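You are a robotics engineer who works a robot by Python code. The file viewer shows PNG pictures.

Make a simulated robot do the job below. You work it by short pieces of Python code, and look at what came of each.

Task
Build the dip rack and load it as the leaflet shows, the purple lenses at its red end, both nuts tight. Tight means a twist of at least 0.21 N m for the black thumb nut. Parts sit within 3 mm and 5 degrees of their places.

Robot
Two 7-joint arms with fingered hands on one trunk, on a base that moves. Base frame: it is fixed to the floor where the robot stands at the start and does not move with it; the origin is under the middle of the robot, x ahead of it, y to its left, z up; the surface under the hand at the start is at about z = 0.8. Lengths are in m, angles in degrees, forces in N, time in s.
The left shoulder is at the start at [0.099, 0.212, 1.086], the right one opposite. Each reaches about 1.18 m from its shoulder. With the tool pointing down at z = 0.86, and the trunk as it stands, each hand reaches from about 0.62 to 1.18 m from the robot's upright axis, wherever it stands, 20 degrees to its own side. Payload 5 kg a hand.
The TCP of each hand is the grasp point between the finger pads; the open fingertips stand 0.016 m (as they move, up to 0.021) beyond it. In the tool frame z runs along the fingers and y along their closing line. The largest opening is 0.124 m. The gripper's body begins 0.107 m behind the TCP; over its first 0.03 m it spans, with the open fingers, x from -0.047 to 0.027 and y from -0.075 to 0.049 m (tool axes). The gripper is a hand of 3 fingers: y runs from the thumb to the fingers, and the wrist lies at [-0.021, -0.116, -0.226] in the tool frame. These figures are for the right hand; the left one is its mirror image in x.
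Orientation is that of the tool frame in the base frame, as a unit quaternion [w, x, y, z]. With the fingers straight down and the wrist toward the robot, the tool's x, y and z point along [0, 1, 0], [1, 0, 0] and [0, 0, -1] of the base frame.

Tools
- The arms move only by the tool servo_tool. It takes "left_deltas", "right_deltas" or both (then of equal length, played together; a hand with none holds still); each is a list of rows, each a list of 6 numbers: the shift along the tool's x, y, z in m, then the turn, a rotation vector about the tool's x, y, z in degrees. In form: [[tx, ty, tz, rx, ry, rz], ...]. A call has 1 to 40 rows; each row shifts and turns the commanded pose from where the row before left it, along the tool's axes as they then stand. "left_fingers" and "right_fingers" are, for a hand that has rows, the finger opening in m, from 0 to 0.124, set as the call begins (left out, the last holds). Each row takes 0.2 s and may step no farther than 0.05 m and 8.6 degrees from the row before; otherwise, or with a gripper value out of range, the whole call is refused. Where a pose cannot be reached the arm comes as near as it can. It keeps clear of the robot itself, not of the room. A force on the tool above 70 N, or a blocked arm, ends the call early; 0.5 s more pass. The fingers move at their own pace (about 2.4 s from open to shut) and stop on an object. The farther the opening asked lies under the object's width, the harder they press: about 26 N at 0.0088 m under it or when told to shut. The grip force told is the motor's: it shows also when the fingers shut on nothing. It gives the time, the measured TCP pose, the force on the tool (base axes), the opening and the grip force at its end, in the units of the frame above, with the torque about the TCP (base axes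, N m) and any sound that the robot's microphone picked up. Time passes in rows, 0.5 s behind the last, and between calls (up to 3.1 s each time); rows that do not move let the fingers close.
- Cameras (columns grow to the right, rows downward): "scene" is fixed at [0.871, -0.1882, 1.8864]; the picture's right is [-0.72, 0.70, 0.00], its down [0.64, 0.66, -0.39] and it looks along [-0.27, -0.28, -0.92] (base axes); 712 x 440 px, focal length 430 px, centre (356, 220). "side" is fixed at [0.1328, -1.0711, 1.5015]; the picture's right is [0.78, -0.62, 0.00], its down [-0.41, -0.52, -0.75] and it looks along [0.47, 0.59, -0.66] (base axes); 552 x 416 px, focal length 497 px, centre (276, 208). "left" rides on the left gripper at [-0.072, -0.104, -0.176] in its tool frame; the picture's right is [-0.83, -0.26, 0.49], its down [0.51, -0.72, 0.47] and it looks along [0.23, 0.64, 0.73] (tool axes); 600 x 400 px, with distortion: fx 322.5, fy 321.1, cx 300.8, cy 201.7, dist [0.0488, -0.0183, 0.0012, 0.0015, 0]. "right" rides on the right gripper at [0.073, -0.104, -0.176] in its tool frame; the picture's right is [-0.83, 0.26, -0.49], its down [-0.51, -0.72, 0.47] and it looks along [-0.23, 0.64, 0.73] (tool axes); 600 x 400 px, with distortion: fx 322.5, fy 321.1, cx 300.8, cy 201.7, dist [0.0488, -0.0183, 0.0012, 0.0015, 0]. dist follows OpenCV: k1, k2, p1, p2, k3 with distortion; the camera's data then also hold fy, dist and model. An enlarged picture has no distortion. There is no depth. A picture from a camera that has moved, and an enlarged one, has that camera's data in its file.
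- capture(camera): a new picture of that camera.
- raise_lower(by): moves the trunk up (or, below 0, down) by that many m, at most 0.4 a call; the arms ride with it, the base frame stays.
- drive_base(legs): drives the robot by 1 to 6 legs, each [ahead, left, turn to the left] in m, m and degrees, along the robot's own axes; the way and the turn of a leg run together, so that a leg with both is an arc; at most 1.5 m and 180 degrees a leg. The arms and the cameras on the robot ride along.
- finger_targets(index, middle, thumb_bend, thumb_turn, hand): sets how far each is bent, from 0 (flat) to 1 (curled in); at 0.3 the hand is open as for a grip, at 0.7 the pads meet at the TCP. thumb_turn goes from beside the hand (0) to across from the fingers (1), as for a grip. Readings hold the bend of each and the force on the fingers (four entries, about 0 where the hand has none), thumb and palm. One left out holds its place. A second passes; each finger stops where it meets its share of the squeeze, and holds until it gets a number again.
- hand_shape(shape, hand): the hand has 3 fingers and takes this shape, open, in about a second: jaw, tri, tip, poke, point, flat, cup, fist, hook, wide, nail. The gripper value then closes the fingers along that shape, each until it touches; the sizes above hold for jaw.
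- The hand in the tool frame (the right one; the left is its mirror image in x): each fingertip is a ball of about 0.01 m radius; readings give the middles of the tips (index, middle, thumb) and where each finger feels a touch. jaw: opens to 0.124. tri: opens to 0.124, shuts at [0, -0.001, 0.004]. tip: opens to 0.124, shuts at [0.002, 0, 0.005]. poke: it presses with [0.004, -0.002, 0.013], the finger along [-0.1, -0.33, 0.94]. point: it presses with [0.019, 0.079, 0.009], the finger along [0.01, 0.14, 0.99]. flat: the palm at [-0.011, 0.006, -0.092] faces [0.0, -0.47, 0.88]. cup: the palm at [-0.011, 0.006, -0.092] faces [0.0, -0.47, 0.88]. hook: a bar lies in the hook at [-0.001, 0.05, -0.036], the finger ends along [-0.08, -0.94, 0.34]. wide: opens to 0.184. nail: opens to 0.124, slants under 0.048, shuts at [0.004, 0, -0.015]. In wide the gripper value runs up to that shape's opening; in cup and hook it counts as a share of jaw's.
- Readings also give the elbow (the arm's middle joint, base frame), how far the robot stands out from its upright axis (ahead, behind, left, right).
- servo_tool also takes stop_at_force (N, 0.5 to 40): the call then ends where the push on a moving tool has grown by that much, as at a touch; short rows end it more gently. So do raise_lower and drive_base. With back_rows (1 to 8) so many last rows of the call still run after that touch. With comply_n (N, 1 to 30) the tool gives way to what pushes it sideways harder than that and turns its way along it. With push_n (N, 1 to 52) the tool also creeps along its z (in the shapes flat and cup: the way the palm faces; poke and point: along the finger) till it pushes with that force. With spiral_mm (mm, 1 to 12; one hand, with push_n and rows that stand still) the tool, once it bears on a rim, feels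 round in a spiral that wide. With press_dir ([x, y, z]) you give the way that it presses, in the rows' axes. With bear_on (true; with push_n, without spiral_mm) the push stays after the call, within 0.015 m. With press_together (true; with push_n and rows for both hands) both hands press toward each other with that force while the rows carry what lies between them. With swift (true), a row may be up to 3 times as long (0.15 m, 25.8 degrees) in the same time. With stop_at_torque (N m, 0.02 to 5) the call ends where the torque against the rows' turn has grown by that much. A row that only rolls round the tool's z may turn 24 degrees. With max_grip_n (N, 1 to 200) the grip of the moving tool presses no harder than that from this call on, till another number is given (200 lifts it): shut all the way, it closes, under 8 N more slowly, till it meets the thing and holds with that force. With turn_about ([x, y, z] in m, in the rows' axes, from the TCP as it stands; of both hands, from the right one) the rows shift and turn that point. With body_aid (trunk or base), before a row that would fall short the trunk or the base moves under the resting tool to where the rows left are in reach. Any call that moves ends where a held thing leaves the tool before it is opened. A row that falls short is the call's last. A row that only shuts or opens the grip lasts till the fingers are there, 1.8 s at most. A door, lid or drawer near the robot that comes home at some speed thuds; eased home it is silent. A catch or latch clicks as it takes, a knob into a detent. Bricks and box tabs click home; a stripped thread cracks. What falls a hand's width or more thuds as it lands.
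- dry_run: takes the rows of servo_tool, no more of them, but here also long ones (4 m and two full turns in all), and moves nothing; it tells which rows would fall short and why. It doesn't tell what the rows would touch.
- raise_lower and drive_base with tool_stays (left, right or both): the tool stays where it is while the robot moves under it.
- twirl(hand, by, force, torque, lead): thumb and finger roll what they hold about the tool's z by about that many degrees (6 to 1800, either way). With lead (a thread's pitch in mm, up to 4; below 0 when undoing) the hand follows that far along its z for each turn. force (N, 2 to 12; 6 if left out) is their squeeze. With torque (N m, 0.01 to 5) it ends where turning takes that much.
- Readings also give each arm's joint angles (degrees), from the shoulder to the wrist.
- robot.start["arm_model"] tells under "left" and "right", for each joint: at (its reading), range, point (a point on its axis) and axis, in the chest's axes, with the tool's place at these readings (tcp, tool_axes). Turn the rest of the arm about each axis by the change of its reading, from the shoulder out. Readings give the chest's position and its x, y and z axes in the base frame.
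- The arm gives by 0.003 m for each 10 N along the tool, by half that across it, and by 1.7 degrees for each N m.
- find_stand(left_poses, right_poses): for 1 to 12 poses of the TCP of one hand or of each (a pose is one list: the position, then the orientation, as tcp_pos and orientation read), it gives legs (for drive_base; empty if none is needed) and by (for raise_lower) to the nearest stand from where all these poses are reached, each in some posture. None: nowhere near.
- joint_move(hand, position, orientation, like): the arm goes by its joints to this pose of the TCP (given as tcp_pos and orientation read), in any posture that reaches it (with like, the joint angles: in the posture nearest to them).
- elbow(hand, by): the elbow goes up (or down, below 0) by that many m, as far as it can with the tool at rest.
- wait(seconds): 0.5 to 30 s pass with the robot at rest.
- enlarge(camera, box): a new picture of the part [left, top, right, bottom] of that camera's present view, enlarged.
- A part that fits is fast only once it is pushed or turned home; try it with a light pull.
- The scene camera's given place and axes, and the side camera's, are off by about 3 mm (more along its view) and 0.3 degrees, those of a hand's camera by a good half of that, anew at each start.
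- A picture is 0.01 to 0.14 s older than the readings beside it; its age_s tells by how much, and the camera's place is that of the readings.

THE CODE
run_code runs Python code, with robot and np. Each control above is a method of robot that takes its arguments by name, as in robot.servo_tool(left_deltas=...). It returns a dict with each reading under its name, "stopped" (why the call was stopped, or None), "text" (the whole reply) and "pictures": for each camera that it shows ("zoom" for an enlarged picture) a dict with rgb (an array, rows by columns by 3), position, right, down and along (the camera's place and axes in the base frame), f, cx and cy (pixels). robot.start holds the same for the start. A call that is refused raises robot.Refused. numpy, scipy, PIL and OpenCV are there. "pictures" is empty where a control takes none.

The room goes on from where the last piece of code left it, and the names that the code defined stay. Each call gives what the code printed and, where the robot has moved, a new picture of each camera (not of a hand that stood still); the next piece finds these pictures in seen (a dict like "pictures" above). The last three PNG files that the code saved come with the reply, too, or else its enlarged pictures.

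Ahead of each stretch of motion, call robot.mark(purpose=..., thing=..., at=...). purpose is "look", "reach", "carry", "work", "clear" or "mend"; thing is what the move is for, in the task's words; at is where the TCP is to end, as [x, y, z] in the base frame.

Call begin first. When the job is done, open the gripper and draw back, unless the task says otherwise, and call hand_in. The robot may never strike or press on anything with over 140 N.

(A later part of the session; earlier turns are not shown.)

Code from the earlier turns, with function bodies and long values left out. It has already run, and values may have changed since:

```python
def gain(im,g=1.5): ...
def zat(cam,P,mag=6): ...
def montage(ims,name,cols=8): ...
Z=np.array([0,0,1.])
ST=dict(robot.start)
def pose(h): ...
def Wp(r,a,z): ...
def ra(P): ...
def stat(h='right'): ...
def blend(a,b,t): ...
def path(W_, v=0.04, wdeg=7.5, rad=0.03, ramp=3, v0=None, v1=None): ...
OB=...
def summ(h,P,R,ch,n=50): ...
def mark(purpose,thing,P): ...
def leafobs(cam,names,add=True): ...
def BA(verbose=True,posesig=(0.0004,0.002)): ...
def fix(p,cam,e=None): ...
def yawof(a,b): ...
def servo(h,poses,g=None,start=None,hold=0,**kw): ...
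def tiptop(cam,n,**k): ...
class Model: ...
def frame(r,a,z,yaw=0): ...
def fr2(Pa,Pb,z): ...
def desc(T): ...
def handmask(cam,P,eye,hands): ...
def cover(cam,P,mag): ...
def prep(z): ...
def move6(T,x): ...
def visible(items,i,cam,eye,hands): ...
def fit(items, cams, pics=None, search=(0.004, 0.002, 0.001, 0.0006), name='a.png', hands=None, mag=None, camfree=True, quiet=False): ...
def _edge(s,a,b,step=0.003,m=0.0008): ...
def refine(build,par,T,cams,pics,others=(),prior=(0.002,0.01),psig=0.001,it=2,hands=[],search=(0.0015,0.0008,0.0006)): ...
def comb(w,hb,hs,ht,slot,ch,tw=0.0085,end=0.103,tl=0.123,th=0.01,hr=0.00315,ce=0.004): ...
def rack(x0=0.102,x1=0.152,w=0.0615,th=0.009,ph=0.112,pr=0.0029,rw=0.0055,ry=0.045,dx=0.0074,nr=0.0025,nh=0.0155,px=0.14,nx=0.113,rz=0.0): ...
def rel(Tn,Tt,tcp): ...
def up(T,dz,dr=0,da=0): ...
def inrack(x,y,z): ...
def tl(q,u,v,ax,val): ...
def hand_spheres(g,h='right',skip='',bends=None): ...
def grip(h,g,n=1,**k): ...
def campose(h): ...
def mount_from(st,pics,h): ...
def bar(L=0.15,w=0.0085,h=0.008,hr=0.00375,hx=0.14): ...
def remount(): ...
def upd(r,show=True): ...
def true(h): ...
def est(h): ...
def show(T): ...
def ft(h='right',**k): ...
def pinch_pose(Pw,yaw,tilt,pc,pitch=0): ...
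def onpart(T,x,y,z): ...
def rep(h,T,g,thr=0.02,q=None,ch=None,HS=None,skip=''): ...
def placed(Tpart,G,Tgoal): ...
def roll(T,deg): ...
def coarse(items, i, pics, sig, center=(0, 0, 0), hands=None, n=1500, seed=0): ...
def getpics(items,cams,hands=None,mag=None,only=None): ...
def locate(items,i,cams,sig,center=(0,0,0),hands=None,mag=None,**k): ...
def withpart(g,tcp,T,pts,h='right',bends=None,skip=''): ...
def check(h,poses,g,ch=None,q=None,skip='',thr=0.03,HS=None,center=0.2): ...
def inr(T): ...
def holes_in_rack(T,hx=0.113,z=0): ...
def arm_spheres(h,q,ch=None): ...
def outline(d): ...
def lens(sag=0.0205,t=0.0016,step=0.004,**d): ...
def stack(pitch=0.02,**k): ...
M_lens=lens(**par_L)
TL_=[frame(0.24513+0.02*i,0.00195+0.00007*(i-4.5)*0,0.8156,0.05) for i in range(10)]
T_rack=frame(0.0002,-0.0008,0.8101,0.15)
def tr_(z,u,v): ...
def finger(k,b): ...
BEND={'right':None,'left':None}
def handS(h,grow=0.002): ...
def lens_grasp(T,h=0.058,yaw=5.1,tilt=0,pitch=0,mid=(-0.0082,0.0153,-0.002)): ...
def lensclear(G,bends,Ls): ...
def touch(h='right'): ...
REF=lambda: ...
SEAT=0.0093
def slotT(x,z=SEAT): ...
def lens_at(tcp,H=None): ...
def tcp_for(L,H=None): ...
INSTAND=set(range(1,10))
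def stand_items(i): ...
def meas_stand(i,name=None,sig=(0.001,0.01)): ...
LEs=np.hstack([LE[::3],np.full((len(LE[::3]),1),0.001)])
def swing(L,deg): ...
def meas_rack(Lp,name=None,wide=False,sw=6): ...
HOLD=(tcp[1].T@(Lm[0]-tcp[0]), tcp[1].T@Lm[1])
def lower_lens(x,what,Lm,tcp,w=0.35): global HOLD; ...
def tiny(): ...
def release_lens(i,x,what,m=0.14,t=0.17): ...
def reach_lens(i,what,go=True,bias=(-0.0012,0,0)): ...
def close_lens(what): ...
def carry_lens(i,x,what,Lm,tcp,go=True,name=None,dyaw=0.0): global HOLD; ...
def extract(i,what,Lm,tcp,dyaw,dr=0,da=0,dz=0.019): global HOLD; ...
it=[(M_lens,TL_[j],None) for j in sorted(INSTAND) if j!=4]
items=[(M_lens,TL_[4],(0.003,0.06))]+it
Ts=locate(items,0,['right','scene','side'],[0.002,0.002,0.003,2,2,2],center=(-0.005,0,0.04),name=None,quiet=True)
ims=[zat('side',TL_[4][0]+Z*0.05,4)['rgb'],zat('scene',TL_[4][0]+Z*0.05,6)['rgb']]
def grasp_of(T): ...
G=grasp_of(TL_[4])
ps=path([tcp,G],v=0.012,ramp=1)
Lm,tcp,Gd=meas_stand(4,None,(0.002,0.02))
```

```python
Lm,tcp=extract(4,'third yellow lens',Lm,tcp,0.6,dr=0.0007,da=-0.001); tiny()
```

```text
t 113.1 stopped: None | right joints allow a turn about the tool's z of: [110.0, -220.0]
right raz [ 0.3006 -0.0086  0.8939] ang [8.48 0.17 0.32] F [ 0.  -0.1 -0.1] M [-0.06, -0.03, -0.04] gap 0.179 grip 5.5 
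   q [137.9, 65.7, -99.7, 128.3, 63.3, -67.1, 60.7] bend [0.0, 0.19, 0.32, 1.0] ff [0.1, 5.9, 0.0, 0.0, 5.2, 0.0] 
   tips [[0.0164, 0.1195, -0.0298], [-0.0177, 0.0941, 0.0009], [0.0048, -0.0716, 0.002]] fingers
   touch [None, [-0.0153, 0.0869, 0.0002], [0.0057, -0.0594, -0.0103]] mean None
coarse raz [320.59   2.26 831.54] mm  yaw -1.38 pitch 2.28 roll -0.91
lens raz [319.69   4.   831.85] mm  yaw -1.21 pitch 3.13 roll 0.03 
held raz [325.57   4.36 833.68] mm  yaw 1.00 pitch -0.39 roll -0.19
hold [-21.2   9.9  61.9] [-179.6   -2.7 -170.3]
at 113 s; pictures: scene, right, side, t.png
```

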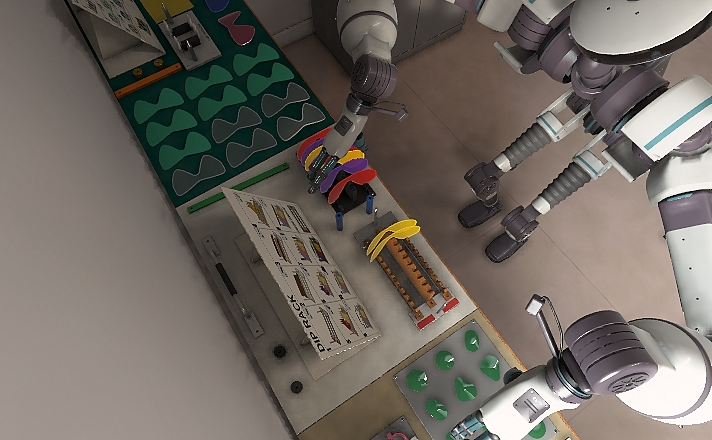

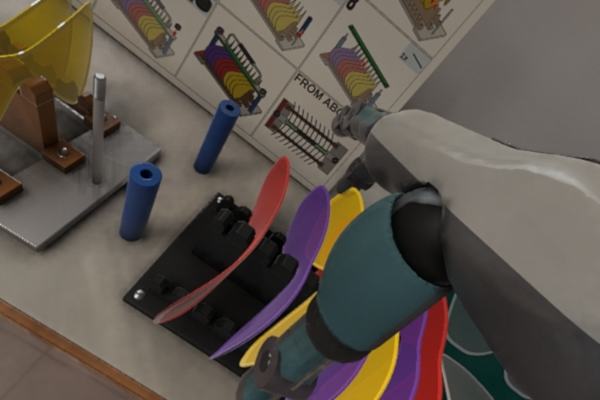

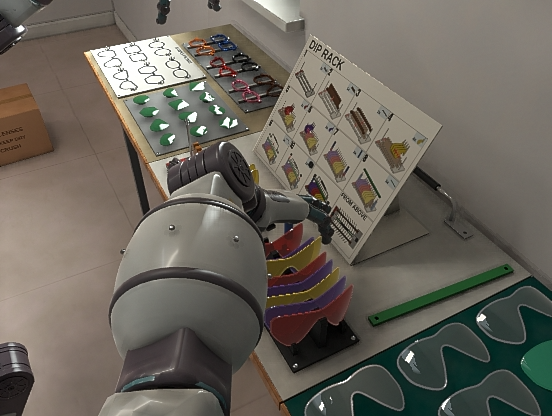

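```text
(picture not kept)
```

```python
def carry_lens(i,x,what,Lm,tcp,go=True,name=None):
    global HOLD
    HOLD=(tcp[1].T@(Lm[0]-tcp[0]), tcp[1].T@Lm[1])
    G=tcp_for(slotT(x+0.0007,0.034)); dz=0.938-Lm[0][2]
    W_=[tcp,up(tcp,dz),up(G,0.938-0.8441),G]
    ps=path(W_,v=0.042,rad=0.028,ramp=2)
    OB2=OB.pop('lenses'); check('right',ps,0.1,HS=withpart(0.1,tcp,Lm,LEs,bends=BEND['right']),center=0); OB['lenses']=OB2
    if not go: return
    mark('carry',what,tcp_for(slotT(x))[0]); r=servo('right',ps,start=tcp); stat(); touch()
    assert not r['stopped']
    INSTAND.discard(i)
    return meas_rack(lens_at(G),name,True,4)
Lm,tcp=carry_lens(4,0.05,'third yellow lens',Lm,tcp); tiny()
```

```text
13 rows; ik err 0.0000 margin (16, 0, array([139.,  66., -99., 128.,  65., -68.,  60.])) end [140.  30. -99. 121.  63. -79.  85.] {'tall': (6, 'part', 12), 'near': (8, 'part', 12), 'far': (9, 'part', 12)}
t 116.1 stopped: None | right joints allow a turn about the tool's z of: [100.0, -240.0]
right raz [ 0.0287 -0.0116  0.905 ] ang [ 9.76  0.63 -2.6 ] F [ 1.3 -0.2  0.4] M [0.04, 0.01, 0.0] gap 0.1789 grip 5.4 
   q [139.4, 29.5, -99.1, 120.9, 62.0, -79.8, 85.2] bend [0.0, 0.19, 0.32, 1.0] ff [0.1, 5.6, 0.1, 0.0, 5.1, 0.0] 
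   tips [[0.0164, 0.1195, -0.0298], [-0.0177, 0.0941, 0.0009], [0.0048, -0.0716, 0.002]] fingers
   touch [None, [-0.0148, 0.0862, 0.0009], [0.0059, -0.0593, -0.0112]] mean None
coarse raz [ 50.04   2.2  841.8 ] mm  yaw -0.07 pitch 1.19 roll 0.62
fit  rack xyz [48.73  1.17 32.42] yaw -0.20 pitch 1.60 roll -0.35 {'right': 88, 'scene': 0, 'side': 0} res 0.16
hold rack xyz [50.32  0.68 33.47] yaw 0.00 pitch -0.08 roll 0.17
true raz [ 28.4 -13.1 904.6] ang [ 9.81  0.69 -2.71] read raz [ 28.7 -11.6 905. ] ang [ 9.76  0.63 -2.6 ]
at 116 s; pictures: scene, right, side, t.png
```

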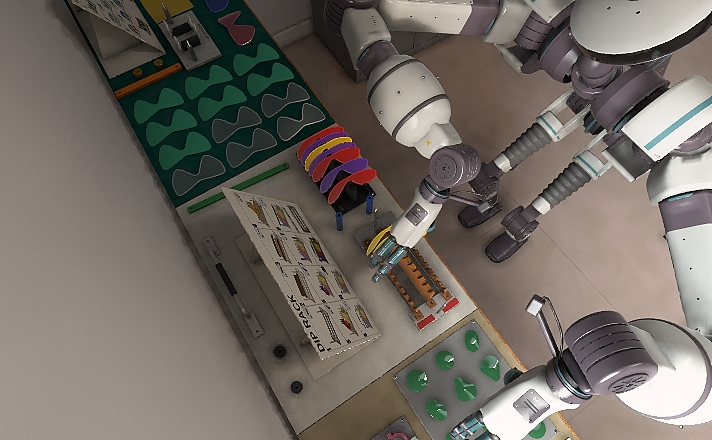

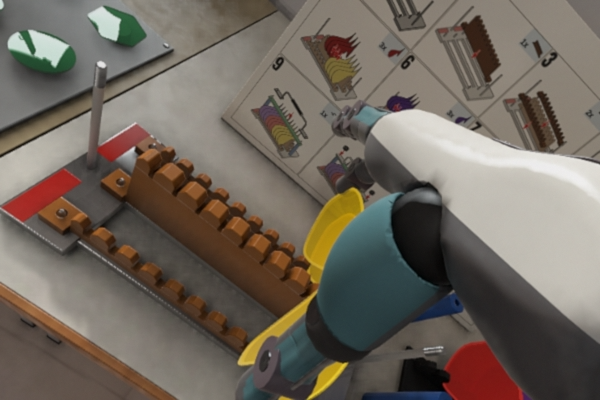

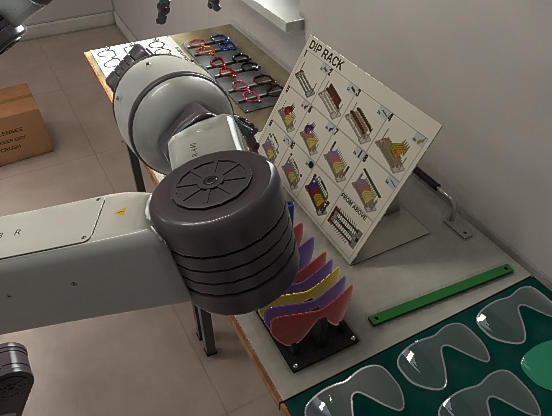

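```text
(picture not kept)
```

```python
Lm,tcp=lower_lens(0.05,'third yellow lens',Lm,tcp,w=0.25); tiny()
```

```text
t 117.5 stopped: None | right joints allow a turn about the tool's z of: [100.0, -240.0]
right raz [ 0.0277 -0.0153  0.8803] ang [ 9.75  0.86 -3.82] F [-0.5 -0.4  1.3] M [0.0, 0.03, 0.01] gap 0.1789 grip 5.1 
   q [138.1, 28.7, -100.9, 120.9, 59.9, -79.8, 86.2] bend [0.0, 0.19, 0.32, 1.0] ff [0.0, 5.7, 0.0, 0.1, 5.4, 0.0] 
   tips [[0.0164, 0.1195, -0.0298], [-0.0177, 0.0941, 0.0009], [0.0048, -0.0716, 0.002]] fingers
   touch [None, [-0.0149, 0.0868, 0.0003], [0.0058, -0.059, -0.0113]] mean None
fit  rack xyz [50.14 -0.67 10.19] yaw 0.07 pitch -0.21 roll 0.89 {'right': 59, 'scene': 0, 'side': 0} res 0.13
hold rack xyz [50.6  -0.35 10.29] yaw -0.15 pitch 0.08 roll -0.43
true raz [ 28.7 -14.3 881.8] ang [ 9.78  1.09 -3.76] read raz [ 27.7 -15.3 880.3] ang [ 9.75  0.86 -3.82]
at 118 s; pictures: scene, right, side, t.png
```

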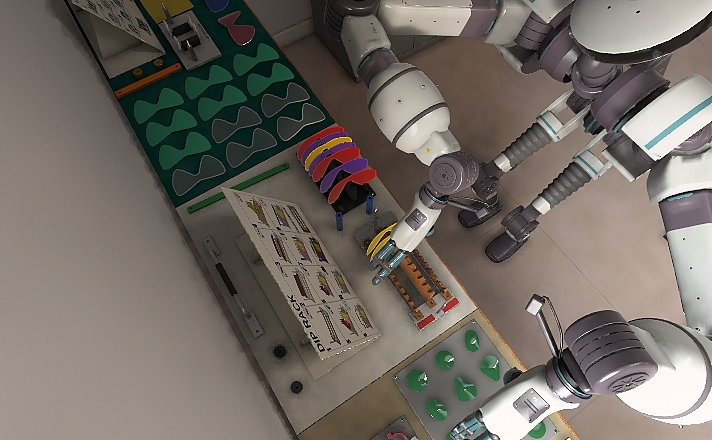

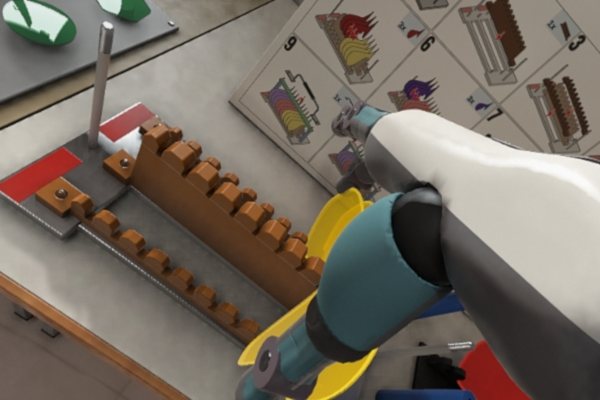

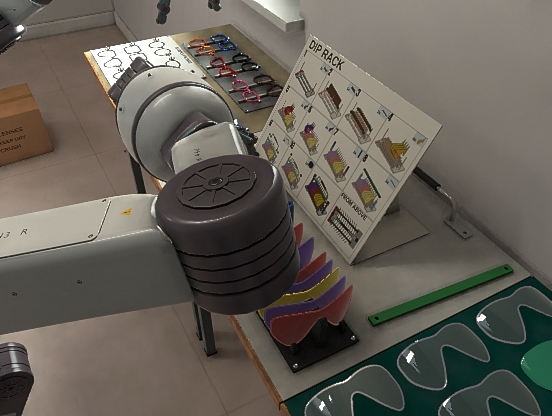

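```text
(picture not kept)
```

```python
def grasp_of(T): return lens_grasp(T,h=0.0615,yaw=7.7,tilt=0.0,mid=(-0.0054,0.0112,-0.002))
release_lens(4,0.05,'third yellow lens',0.14,0.18)
G=reach_lens(7,'fourth yellow lens',bias=(-0.0003,0.0003,0))
Lm,tcp,Gd=meas_stand(7); tiny()
def edges(Lm,tcp): print('edges in tool',[((onpart(Lm,-0.0213,s*0.075,0.06)-tcp[0])@tcp[1]*1000).round(1).tolist() for s in (-1,1)])
edges(Lm,tcp)
```

```text
t 118.8 stopped: None | 
right raz [ 0.0279 -0.0153  0.8801] ang [ 9.75  0.86 -3.65] F [-0.1  0.4 -0.3] M [0.01, -0.02, 0.0] gap 0.1909 grip 0.1 
   q [138.1, 28.7, -100.9, 120.9, 59.9, -79.8, 86.2] bend [0.0, 0.14, 0.23, 0.98] ff [0.0, 0.0, 0.1, 0.1, 0.0, 0.1] 
   tips [[0.0164, 0.1195, -0.0298], [-0.0165, 0.1053, -0.0038], [0.0047, -0.0853, -0.0033]] fingers
fit  rack xyz [50.3  -1.31  9.47] yaw -0.28 pitch -1.77 roll 0.74 {'right': 66, 'scene': 0, 'side': 0} res 0.10
hold rack xyz [50.73 -0.56  9.03] yaw -0.13 pitch 0.12 roll -0.40
true raz [ 28.8 -14.5 880.5] ang [ 9.81  1.05 -3.73] read raz [ 27.9 -15.3 880.1] ang [ 9.75  0.86 -3.65]
13 rows; ik err 0.0000 margin (16, 7, array([143.,  61., -99., 128.,  67., -72.,  63.])) end [ 138.   72. -103.  127.   63.  -63.   55.] {}
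{(7, 't'): 5.3, (7, 'm'): 11.4, (8, 't'): 9.8}
t 122.0 stopped: None | right joints allow a turn about the tool's z of: [120.0, -220.0]
right raz [ 0.3597 -0.0094  0.8749] ang [ 7.83 -0.09 -0.24] F [-0.1 -0.2  0.1] M [-0.03, 0.0, -0.01] gap 0.1905 grip 0.0 
   q [138.2, 72.1, -101.6, 127.7, 63.1, -63.9, 54.8] bend [0.0, 0.14, 0.26, 0.99] ff [0.1, 0.1, 0.1, 0.0, 0.0, 0.0] 
   tips [[0.0164, 0.1195, -0.0298], [-0.0159, 0.1057, -0.0044], [0.0013, -0.0844, -0.0013]] fingers
lens raz [385.04   2.05 815.67] mm  yaw 0.11 pitch 0.06 roll -0.27
true raz [358.9 -10.2 876.7] ang [ 7.76 -0.07 -0.32] 
want raz [360.   -9.5 875.2] ang [7.81 0.26 0.1 ] 
read raz [359.7  -9.4 874.9] ang [ 7.83 -0.09 -0.24]
hold [-27.2   8.5  61.2] [ 179.6   -0.4 -172.4]
edges in tool [[3.4, -62.7, 0.6], [-16.5, 86.0, 1.6]]
at 122 s; pictures: scene, right, side, t.png
```

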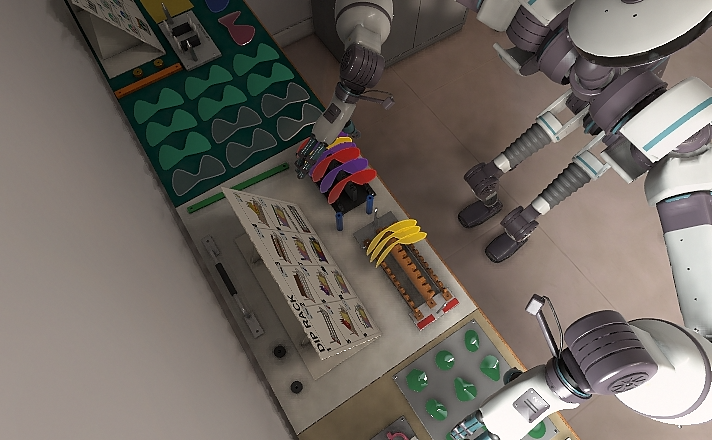

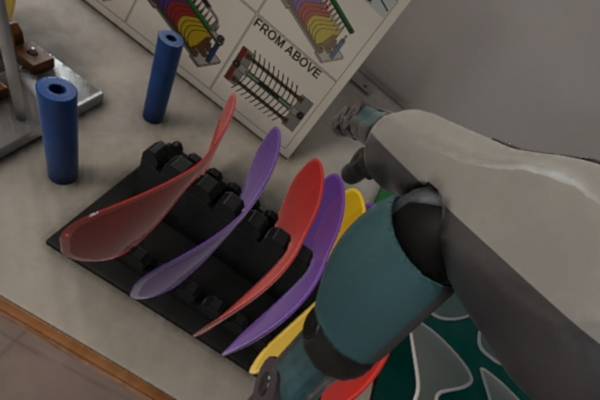

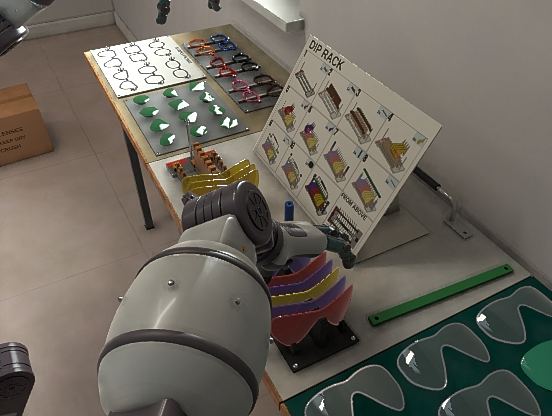

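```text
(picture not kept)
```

```python
def trim_close(i,what,Lm,tcp,Gd,tol=(0.0008,0.0016,0.0012)):
    d=ra(Gd[0])-ra(tcp[0]); print('off',(d*1000).round(1))
    mark('reach',what,Gd[0])
    if (np.abs(d)>np.array(tol)).any():
        servo('right',[Gd],start=tcp); Lm,tcp,Gd=meas_stand(i); edges(Lm,tcp)
        d=ra(Gd[0])-ra(tcp[0]); assert abs(d[0])<0.0014 and abs(d[2])<0.002, d
    ft(middle=0.24,thumb_bend=0.30,thumb_turn=1.0); stat(); touch(); BEND['right']=dict(i=0,m=0.17,t=0.28)
    Lm,tcp,Gd=meas_stand(i,None,(0.002,0.02)); edges(Lm,tcp); return Lm,tcp
Lm,tcp=trim_close(7,'fourth yellow lens',Lm,tcp,Gd); tiny()
```

```text
off [ 1.1  0.6 -1.5]
t 122.7 stopped: None | right joints allow a turn about the tool's z of: [120.0, -220.0]
lens raz [385.05   2.03 815.57] mm  yaw 0.09 pitch 0.00 roll -0.27
true raz [360.3  -9.2 875.1] ang [7.78 0.43 0.06] 
want raz [359.9  -9.6 875.1] ang [7.79 0.26 0.04] 
read raz [360.   -9.1 873.6] ang [8.   0.17 0.16]
hold [-26.1   8.2  59.5] [-179.8   -0.  -172.3]
edges in tool [[5.1, -63.4, -0.3], [-15.0, 85.2, -0.8]]
t 124.0 stopped: None | 
right raz [ 0.3606 -0.009   0.8752] ang [8.   0.17 0.16] F [0.5 0.6 1.7] M [0.02, -0.02, 0.08] gap 0.1824 grip 3.0 
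   q [138.1, 72.2, -101.5, 127.2, 63.8, -63.6, 54.2] bend [0.0, 0.2, 0.26, 0.97] ff [0.0, 3.2, 0.0, 0.1, 2.3, 0.0] 
   tips [[0.0164, 0.1195, -0.0298], [-0.0157, 0.0941, 0.0012], [0.0038, -0.0766, 0.0009]] fingers
   touch [None, [-0.015, 0.0866, 0.0001], [0.0031, -0.0593, -0.0152]] mean [0.26, -0.37, 0.84]
lens raz [385.05   2.77 816.38] mm  yaw -0.49 pitch -0.46 roll -0.16
true raz [360.2  -8.8 875.4] ang [7.9  0.33 0.01] 
want raz [359.3  -8.7 875.7] ang [ 7.2   0.22 -0.43] 
read raz [360.6  -9.  875.2] ang [8.   0.17 0.16]
hold [-26.2   8.4  59. ] [-179.8    0.4 -171.6]
edges in tool [[6.2, -62.8, -0.6], [-15.7, 85.6, -1.1]]
at 124 s; pictures: scene, right, side, t.png
```

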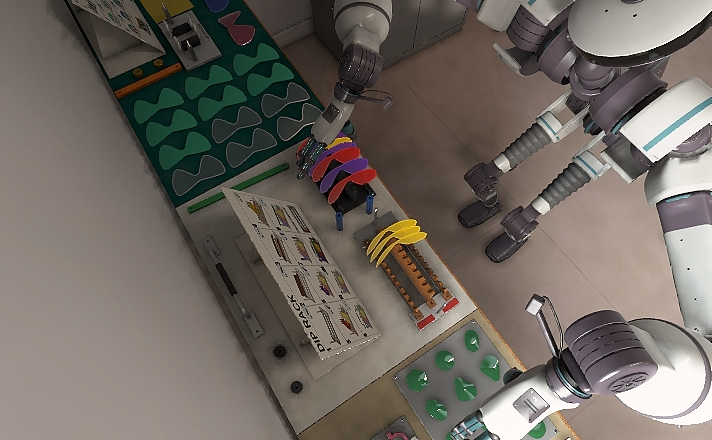

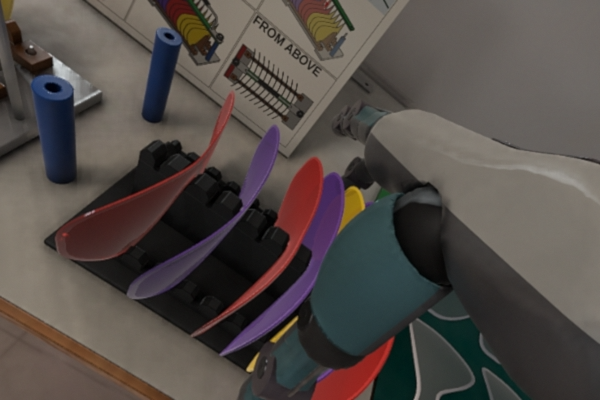

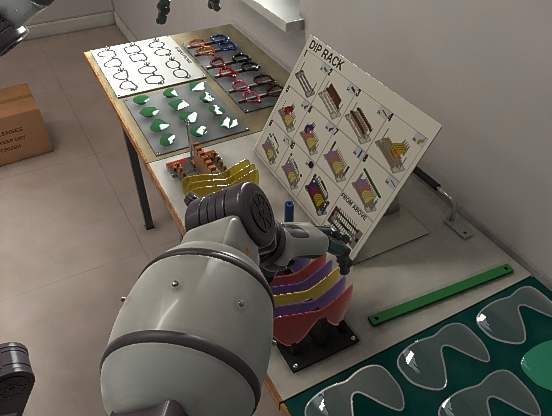

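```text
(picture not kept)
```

```python
ft(middle=0.24,thumb_bend=0.30,thumb_turn=1.0); stat(); touch()
Lm,tcp,Gd=meas_stand(7,None,(0.002,0.02)); edges(Lm,tcp); tiny()
```

```text
t 124.9 stopped: None | 
right raz [ 0.361  -0.009   0.8756] ang [7.91 0.17 0.16] F [2.9 2.1 1.8] M [0.02, -0.02, 0.07] gap 0.1825 grip 3.9 
   q [138.1, 72.3, -101.5, 127.2, 63.8, -63.6, 54.1] bend [0.0, 0.2, 0.24, 0.97] ff [0.0, 4.4, 0.0, 0.0, 3.3, 0.0] 
   tips [[0.0164, 0.1195, -0.0298], [-0.0161, 0.0916, 0.0014], [0.0069, -0.0763, 0.0004]] fingers
   touch [None, [-0.0154, 0.0848, 0.0001], [0.0053, -0.0584, -0.0152]] mean [0.63, -1.36, 1.95]
lens raz [385.05   1.15 816.26] mm  yaw -1.12 pitch -0.48 roll -0.17
true raz [360.6  -9.2 875.7] ang [7.85 0.25 0.01] 
want raz [359.2 -10.  875.6] ang [ 6.58  0.23 -0.45] 
read raz [361.   -9.  875.6] ang [7.91 0.17 0.16]
hold [-25.6   7.1  59.4] [-179.9    0.5 -171. ]
edges in tool [[7.6, -63.6, -0.3], [-15.8, 84.5, -0.5]]
at 125 s; pictures: scene, side, t.png
```

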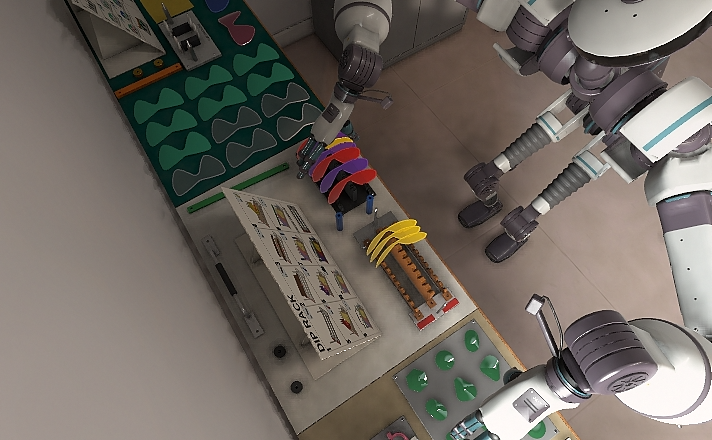

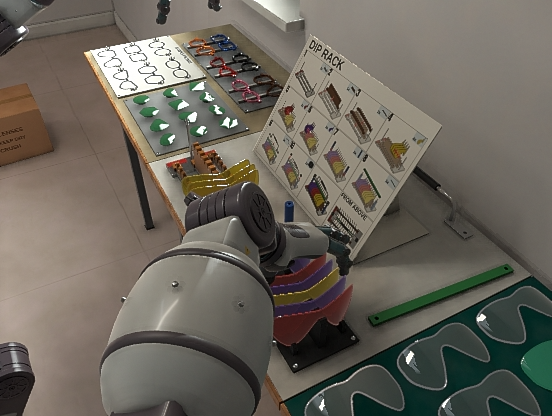

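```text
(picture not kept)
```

```python
Lm,tcp=extract(7,'fourth yellow lens',Lm,tcp,1.2,dr=0.0016,da=0.0012); edges(Lm,tcp); tiny()
```

```text
t 126.3 stopped: None | right joints allow a turn about the tool's z of: [120.0, -210.0]
right raz [ 0.3625 -0.0075  0.8919] ang [8.97 0.08 0.08] F [-0.3 -0.6 -1. ] M [-0.02, 0.0, 0.02] gap 0.1826 grip 2.8 
   q [139.0, 72.5, -100.1, 126.8, 66.4, -64.3, 51.6] bend [0.0, 0.21, 0.22, 0.96] ff [0.1, 3.4, 0.0, 0.0, 3.0, 0.1] 
   tips [[0.0164, 0.1195, -0.0298], [-0.0154, 0.0908, 0.0013], [0.0095, -0.0757, 0.0007]] fingers
   touch [None, [-0.014, 0.0824, 0.0017], [0.0082, -0.064, -0.009]] mean None
coarse raz [381.25   0.58 829.88] mm  yaw -1.43 pitch 2.32 roll -0.30
lens raz [381.52   0.56 829.96] mm  yaw -1.54 pitch 2.30 roll 0.16 
held raz [386.3    2.47 832.73] mm  yaw -0.09 pitch -0.46 roll -0.14
hold [-20.6   6.   62.2] [-179.6   -2.3 -169.6]
edges in tool [[11.6, -64.7, 1.9], [-15.6, 82.8, 0.9]]
at 126 s; pictures: scene, right, side, t.png
```

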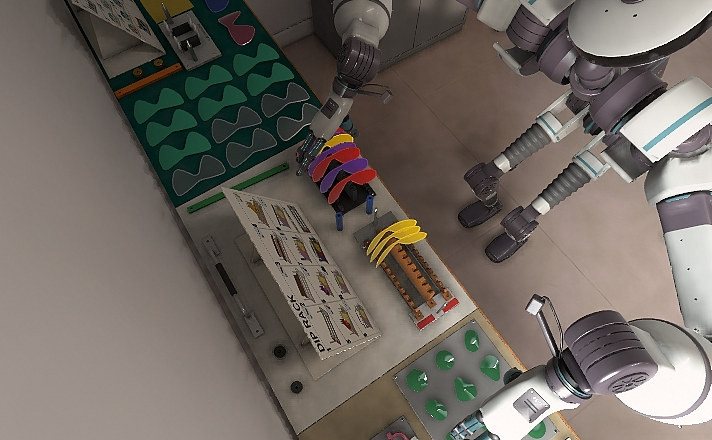

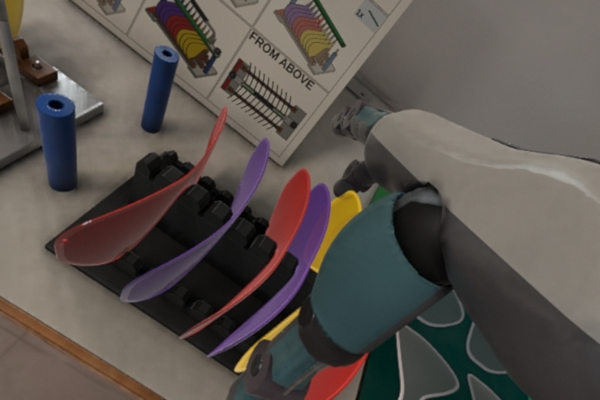

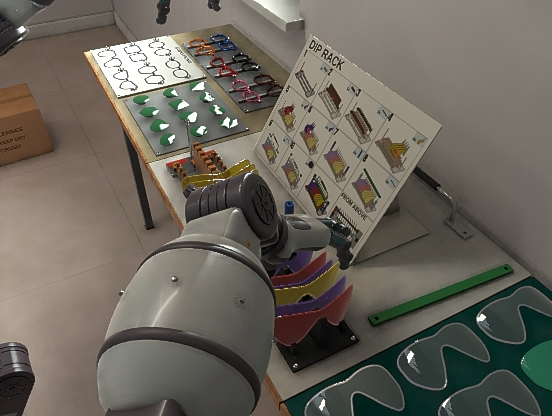

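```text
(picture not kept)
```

```python
def carry_lens(i,x,what,Lm,tcp,go=True,name=None):
    global HOLD
    HOLD=(tcp[1].T@(Lm[0]-tcp[0]), tcp[1].T@Lm[1])
    G=tcp_for(slotT(x+0.0007,0.034))
    Lu=(Wp(*(ra(TL_[i][0])+[-0.001,0,0.032])),frame(0,0,0,0)[1]); T1=blend(up(tcp,Lu[0][2]-Lm[0][2]),tcp_for(Lu),0.7)
    W_=[tcp,T1,up(T1,0.938-Lu[0][2]),up(G,0.938-0.8441),G]
    ps=path(W_,v=0.042,rad=[0.006,0.028,0.028],ramp=2,v0=4)
    OB2=OB.pop('lenses'); check('right',ps,0.1,HS=withpart(0.1,tcp,Lm,LEs,bends=BEND['right']),center=0); OB['lenses']=OB2
    if not go: return
    mark('carry',what,tcp_for(slotT(x))[0]); r=servo('right',ps,start=tcp); stat(); touch()
    assert not r['stopped']
    INSTAND.discard(i)
    return meas_rack(lens_at(G),name,True,4)
Lm,tcp=carry_lens(7,0.03,'fourth yellow lens',Lm,tcp); tiny()
```

```text
16 rows; ik err 0.0000 margin (17, 0, array([ 140.,   72., -100.,  127.,   67.,  -65.,   51.])) end [141.  27. -99. 119.  63. -79.  85.] {'tall': (7, 'part', 15), 'near': (8, 'part', 15), 'far': (9, 'part', 15)}
t 129.9 stopped: None | right joints allow a turn about the tool's z of: [130.0, -240.0]
right raz [ 0.0103 -0.0109  0.908 ] ang [10.58  0.4  -2.03] F [ 0.2  0.2 -1.3] M [-0.04, -0.02, -0.04] gap 0.1825 grip 3.1 
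   q [141.4, 27.5, -99.9, 119.6, 63.4, -78.1, 85.7] bend [0.0, 0.21, 0.22, 0.96] ff [0.0, 3.4, 0.0, 0.0, 3.1, 0.1] 
   tips [[0.0164, 0.1195, -0.0298], [-0.0162, 0.0902, 0.0025], [0.0095, -0.0757, 0.0007]] fingers
   touch [None, [-0.0144, 0.0841, 0.0011], [0.0093, -0.0634, -0.0091]] mean None
coarse raz [ 28.55   0.25 843.59] mm  yaw 0.12 pitch 3.04 roll 0.71
fit  rack xyz [26.68 -0.54 34.28] yaw -0.17 pitch 2.97 roll -0.10 {'right': 81, 'scene': 9, 'side': 0} res 0.12
hold rack xyz [30.87 -0.46 35.65] yaw 0.14 pitch 0.24 roll 0.24
true raz [  9.7 -10.8 907.2] ang [10.7   0.51 -2.02] read raz [ 10.3 -10.9 908. ] ang [10.58  0.4  -2.03]
at 130 s; pictures: scene, right, side, t.png
```

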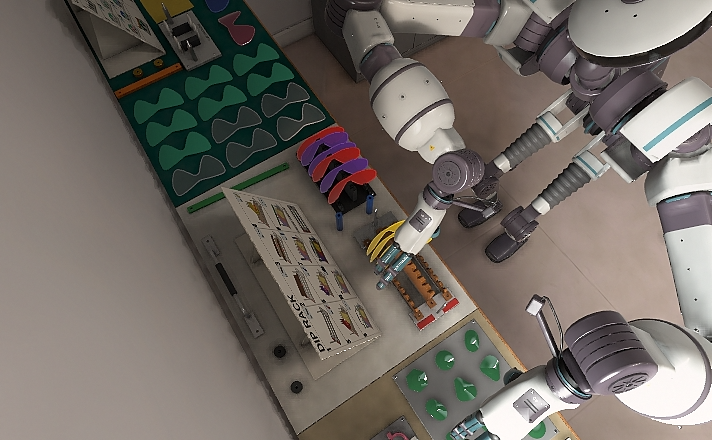

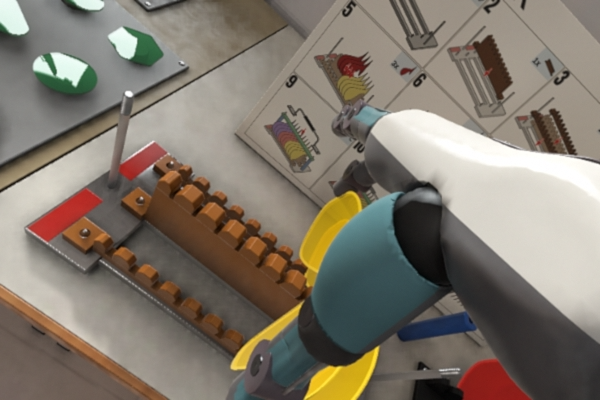

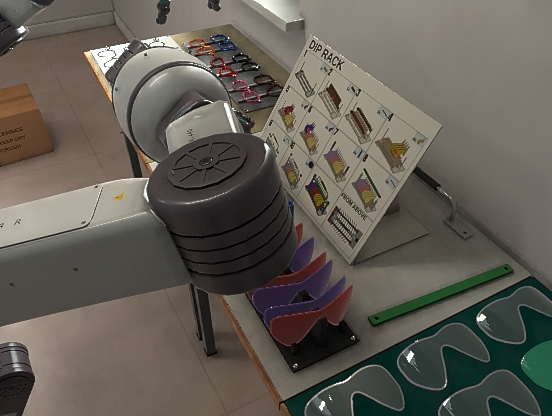

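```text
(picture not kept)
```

```python
def lower_lens(x,what,Lm,tcp,w=0.15):
    global HOLD
    Lnow=blend(Lm,lens_at(tcp),w); HOLD=(tcp[1].T@(Lnow[0]-tcp[0]), tcp[1].T@Lnow[1])
    z0=(Lnow[0]-T_rack[0])[2]
    G=tcp_for(slotT(x,SEAT-0.001)); G1=tcp_for(slotT(x,min(z0-0.003,0.029)))
    ps=[G1]+[blend(G1,G,t) for t in (0.25,0.5,0.77,1)]
    mark('carry',what,G[0]); r=servo('right',ps,start=tcp,stop_at_force=3); stat(); touch()
    return meas_rack(lens_at(est('right')))
Lm,tcp=lower_lens(0.03,'fourth yellow lens',Lm,tcp,w=0.1); tiny()
```

```text
t 131.8 stopped: stopped in row 5 (right hand): the force on the tool changed by as much as was asked; the commanded pose now lies on the row's line, as far along as the tool got | right joints allow a turn about the tool's z of: [100.0, -240.0] ; stopped in row 5 (right hand): the force on the tool changed by as much as was asked; the commanded pose now lies on the row's line, as far along as the tool got
right raz [ 0.0097 -0.0105  0.8806] ang [10.87  1.14 -4.7 ] F [-0.4 -0.2  2.3] M [-0.01, 0.04, 0.0] gap 0.1826 grip 3.7 
   q [139.9, 25.9, -101.6, 119.0, 61.4, -79.5, 85.6] bend [0.0, 0.21, 0.22, 0.96] ff [0.0, 3.5, 0.0, 0.0, 3.4, 0.0] 
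   tips [[0.0164, 0.1195, -0.0298], [-0.0162, 0.0902, 0.0025], [0.0095, -0.0757, 0.0007]] fingers
   touch [None, [-0.014, 0.0829, 0.0022], [0.0086, -0.0628, -0.0101]] mean None
fit  rack xyz [29.13 -0.88  9.64] yaw -0.21 pitch 0.41 roll -0.46 {'right': 58, 'scene': 0, 'side': 0} res 0.15
hold rack xyz [30.36 -0.06  8.82] yaw 0.10 pitch -0.06 roll -0.13
true raz [ 10.  -10.3 880.7] ang [10.9   1.08 -4.73] read raz [  9.7 -10.5 880.6] ang [10.87  1.14 -4.7 ]
at 132 s; pictures: scene, right, side, t.png
```

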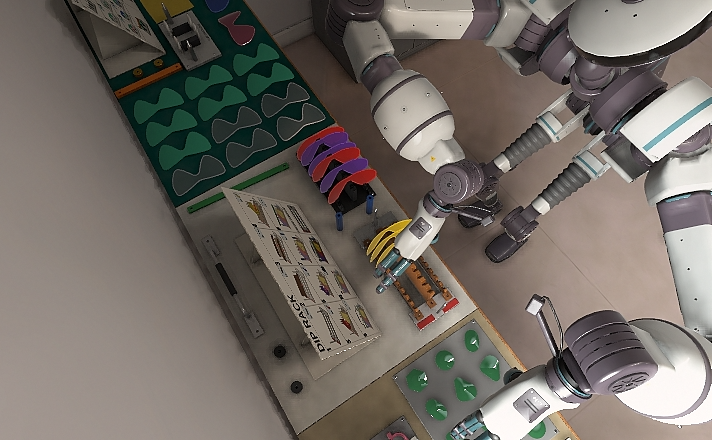

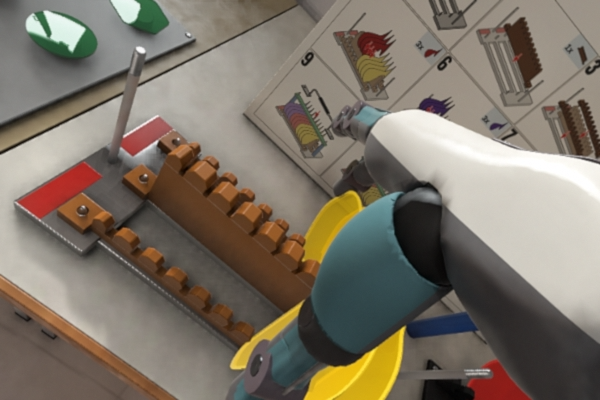

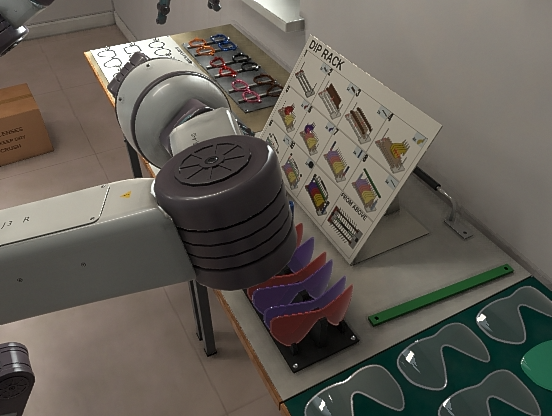

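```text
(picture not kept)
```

```python
release_lens(7,0.03,'fourth yellow lens',0.14,0.18)
G=reach_lens(1,'first red lens',bias=(0.0,0.0003,-0.0003))
Lm,tcp,Gd=meas_stand(1); edges(Lm,tcp); tiny()
```

```text
t 132.9 stopped: None | 
right raz [ 0.0109 -0.009   0.88  ] ang [10.79  0.97 -4.7 ] F [-0.5  0.2  0.1] M [0.0, 0.0, 0.01] gap 0.1898 grip 0.0 
   q [139.9, 25.9, -101.6, 119.0, 61.3, -79.4, 85.7] bend [0.0, 0.14, 0.23, 0.96] ff [0.1, 0.0, 0.0, 0.1, 0.0, 0.0] 
   tips [[0.0164, 0.1195, -0.0298], [-0.0151, 0.1048, -0.0045], [0.004, -0.0837, -0.002]] fingers
fit  rack xyz [28.76 -0.38  9.7 ] yaw 0.22 pitch 0.21 roll 0.30 {'right': 67, 'scene': 0, 'side': 0} res 0.11
hold rack xyz [30.54  0.05  8.14] yaw 0.12 pitch -0.05 roll -0.06
true raz [ 10.2 -10.3 880. ] ang [10.92  1.01 -4.73] read raz [ 10.9  -9.  880. ] ang [10.79  0.97 -4.7 ]
11 rows; ik err 0.0000 margin (15, 10, array([ 139.,   58., -103.,  129.,   59.,  -69.,   71.])) end [ 139.   58. -103.  129.   59.  -69.   71.] {'S1': (17, 'i', 10)}
{(104, 't'): 8.1, (1, 't'): 5.3, (1, 'm'): 11.3}
t 135.6 stopped: None | right joints allow a turn about the tool's z of: [110.0, -230.0]
right raz [ 0.2387 -0.01    0.8747] ang [7.51 0.25 0.07] F [-0.1  0.8 -0.1] M [0.02, 0.0, 0.02] gap 0.1904 grip 0.0 
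   q [137.8, 57.9, -101.8, 129.2, 59.0, -69.8, 70.9] bend [0.0, 0.14, 0.28, 0.97] ff [0.0, 0.1, 0.1, 0.0, 0.1, 0.0] 
   tips [[0.0164, 0.1195, -0.0298], [-0.0151, 0.1048, -0.0045], [0.0016, -0.0839, -0.0013]] fingers
lens raz [265.29   2.23 815.96] mm  yaw 0.03 pitch -0.70 roll -0.03
true raz [239.7 -10.5 875. ] ang [ 7.49  0.45 -0.06] 
want raz [239.4  -9.6 875.2] ang [ 7.73  0.13 -0.68] 
read raz [238.7 -10.  874.7] ang [7.51 0.25 0.07]
hold [-26.9   9.7  59. ] [-179.6    0.6 -172.5]
edges in tool [[4.6, -62.2, -0.2], [-14.9, 86.5, -1.3]]
at 136 s; pictures: scene, right, side, t.png
```

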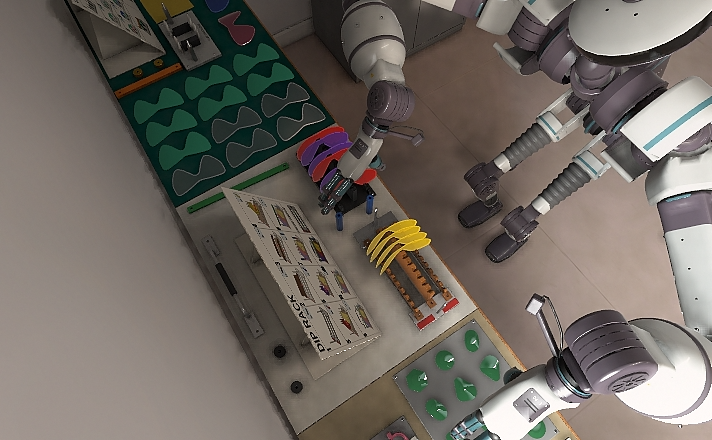

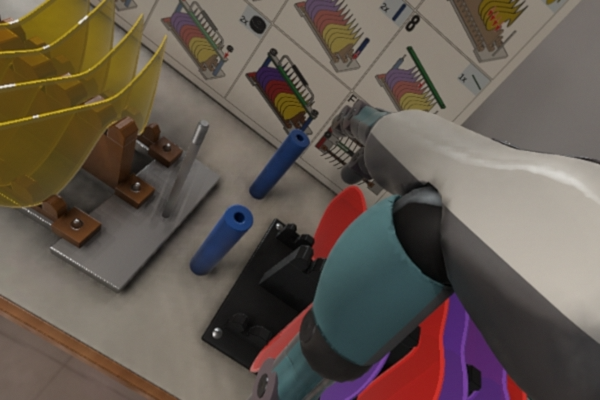

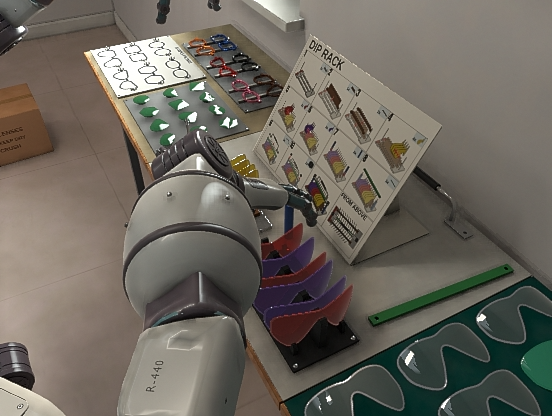

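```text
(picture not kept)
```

```python
Lm,tcp=trim_close(1,'first red lens',Lm,tcp,Gd); tiny()
```

```text
off [-0.3  0.9  0.1]
t 136.8 stopped: None | 
right raz [ 0.2395 -0.0096  0.8749] ang [7.51 0.17 0.16] F [0.2 0.1 1.2] M [-0.03, -0.02, 0.03] gap 0.182 grip 2.7 
   q [137.9, 57.9, -101.7, 129.2, 59.0, -69.8, 70.8] bend [0.0, 0.2, 0.3, 0.97] ff [0.0, 3.0, 0.0, 0.0, 2.7, 0.0] 
   tips [[0.0164, 0.1195, -0.0298], [-0.0168, 0.0934, 0.0011], [0.0028, -0.0751, 0.0008]] fingers
   touch [None, [-0.0147, 0.087, -0.0004], [0.0053, -0.0636, -0.0083]] mean [0.06, 0.24, 0.54]
lens raz [265.08   0.99 815.94] mm  yaw -1.10 pitch -1.08 roll -0.96
true raz [239.2 -10.4 875.2] ang [ 7.47  0.27 -0.07] 
want raz [238.6  -9.3 875.1] ang [ 6.58  1.1  -0.94] 
read raz [239.5  -9.6 874.9] ang [7.51 0.17 0.16]
hold [-27.1   8.2  59.2] [ 179.3    1.  -171.4]
edges in tool [[6.1, -61.9, -1.3], [-16.3, 86.4, 0.5]]
at 137 s; pictures: scene, right, side, t.png
```

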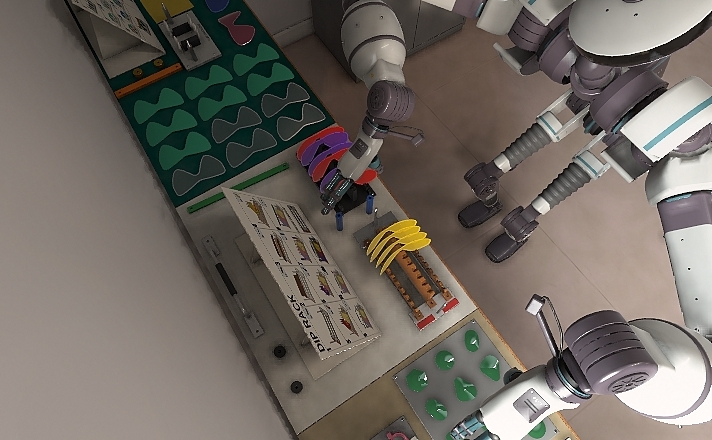

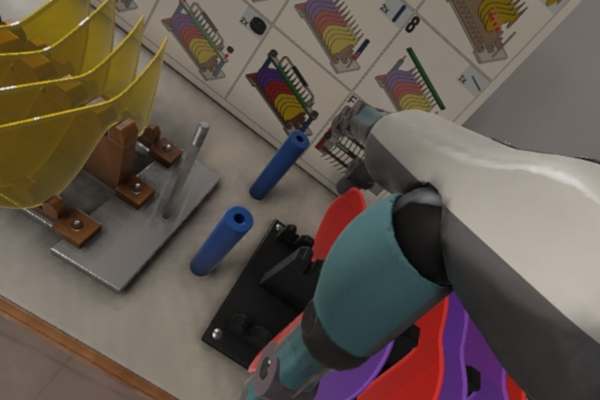

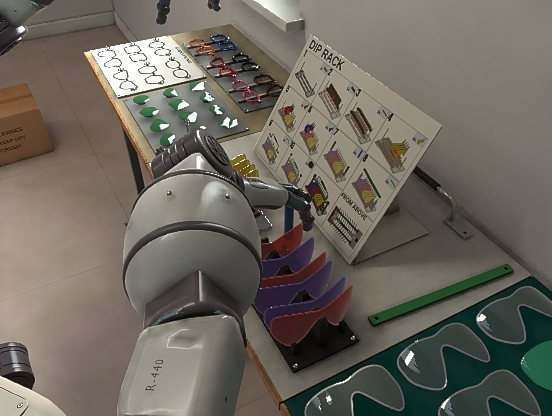

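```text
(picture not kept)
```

```python
def held_ok(Lm,tcp):
    ff=ST['right_finger forces']; tc=ST.get('right_touch'); tp=ST['right_fingertips']
    ok=ff[1]>2.2 and ff[4]>2.0 and tc and tc[1] and tc[2] and abs(tc[2][0]-tp[2][0])<0.0045 and abs(tc[1][0]-tp[1][0])<0.0045
    H=(Lm[0]-tcp[0])@tcp[1]; return bool(ok and H[2]<0.066 and not ST.get('stopped'))
Lm,tcp=extract(1,'first red lens',Lm,tcp,1.2,dr=0.001,da=0.0003); edges(Lm,tcp)
if held_ok(Lm,tcp): Lm,tcp=carry_lens(1,0.01,'first red lens',Lm,tcp)
tiny()
```

```text
t 138.1 stopped: None | right joints allow a turn about the tool's z of: [110.0, -230.0]
right raz [ 0.2392 -0.0113  0.8938] ang [8.64 0.   0.16] F [-0.8 -0.1 -0.3] M [0.0, 0.01, -0.01] gap 0.1816 grip 2.4 
   q [140.2, 58.4, -101.4, 129.1, 62.0, -69.7, 68.7] bend [0.0, 0.2, 0.26, 0.95] ff [0.0, 2.5, 0.0, 0.1, 2.4, 0.0] 
   tips [[0.0164, 0.1195, -0.0298], [-0.0166, 0.0926, 0.0019], [0.0055, -0.0751, 0.0021]] fingers
   touch [None, [-0.0142, 0.0839, 0.0003], [0.0078, -0.0615, -0.0091]] mean None
coarse raz [259.    -0.3  831.63] mm  yaw -1.84 pitch 4.64 roll 0.40
lens raz [258.65  -0.94 832.24] mm  yaw -2.14 pitch 4.24 roll -0.08 
held raz [266.33   1.07 835.09] mm  yaw 0.10 pitch -0.96 roll -0.81
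hold [-19.2   7.4  62.1] [-180.    -4.2 -169.2]
edges in tool [[11.4, -63.2, 0.7], [-16.8, 84.2, 0.6]]
14 rows; ik err 0.0000 margin (15, 0, array([ 141.,   58., -101.,  129.,   63.,  -71.,   67.])) end [ 142.   24. -101.  118.   64.  -79.   86.] {'tall': (6, 'part', 13), 'near': (8, 'part', 13), 'far': (9, 'part', 13)}
t 141.4 stopped: None | right joints allow a turn about the tool's z of: [130.0, -230.0]
right raz [-0.0108 -0.0131  0.9043] ang [10.97  0.58 -4.13] F [ 0.5 -0.1 -1.2] M [0.02, 0.01, 0.0] gap 0.1815 grip 1.9 
   q [142.5, 23.8, -100.7, 117.9, 64.3, -79.5, 86.1] bend [0.0, 0.2, 0.26, 0.96] ff [0.0, 2.4, 0.0, 0.1, 2.3, 0.0] 
   tips [[0.0164, 0.1195, -0.0298], [-0.0166, 0.0926, 0.0019], [0.0055, -0.0751, 0.0021]] fingers
   touch [None, [-0.0145, 0.0848, 0.0007], [0.0072, -0.0611, -0.0093]] mean None
coarse raz [  7.97  -0.85 840.17] mm  yaw 0.07 pitch 3.56 roll 0.68
fit  rack xyz [ 6.63 -1.08 31.71] yaw -0.04 pitch 3.79 roll 0.07 {'right': 80, 'scene': 0, 'side': 0} res 0.22
hold rack xyz [10.99 -1.55 34.33] yaw 0.22 pitch -0.04 roll 0.03
true raz [-10.8 -13.3 905. ] ang [11.16  0.8  -4.21] read raz [-10.8 -13.1 904.3] ang [10.97  0.58 -4.13]
at 141 s; pictures: scene, right, side, t.png
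```

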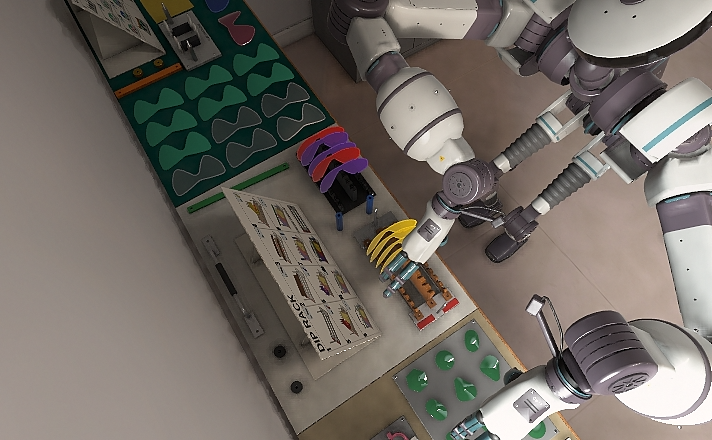

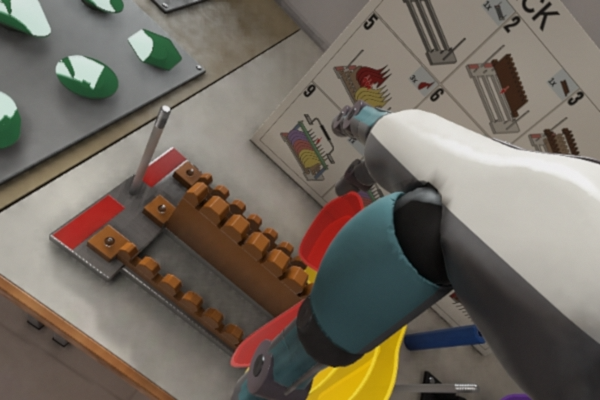

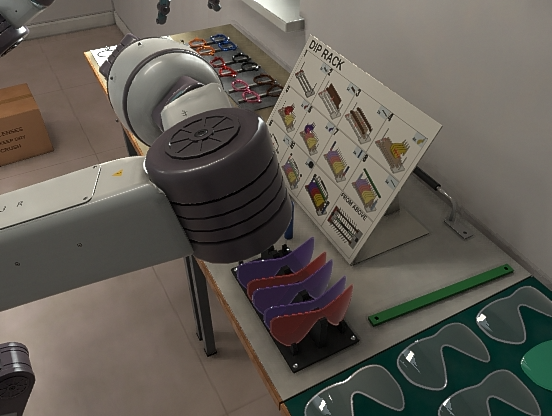

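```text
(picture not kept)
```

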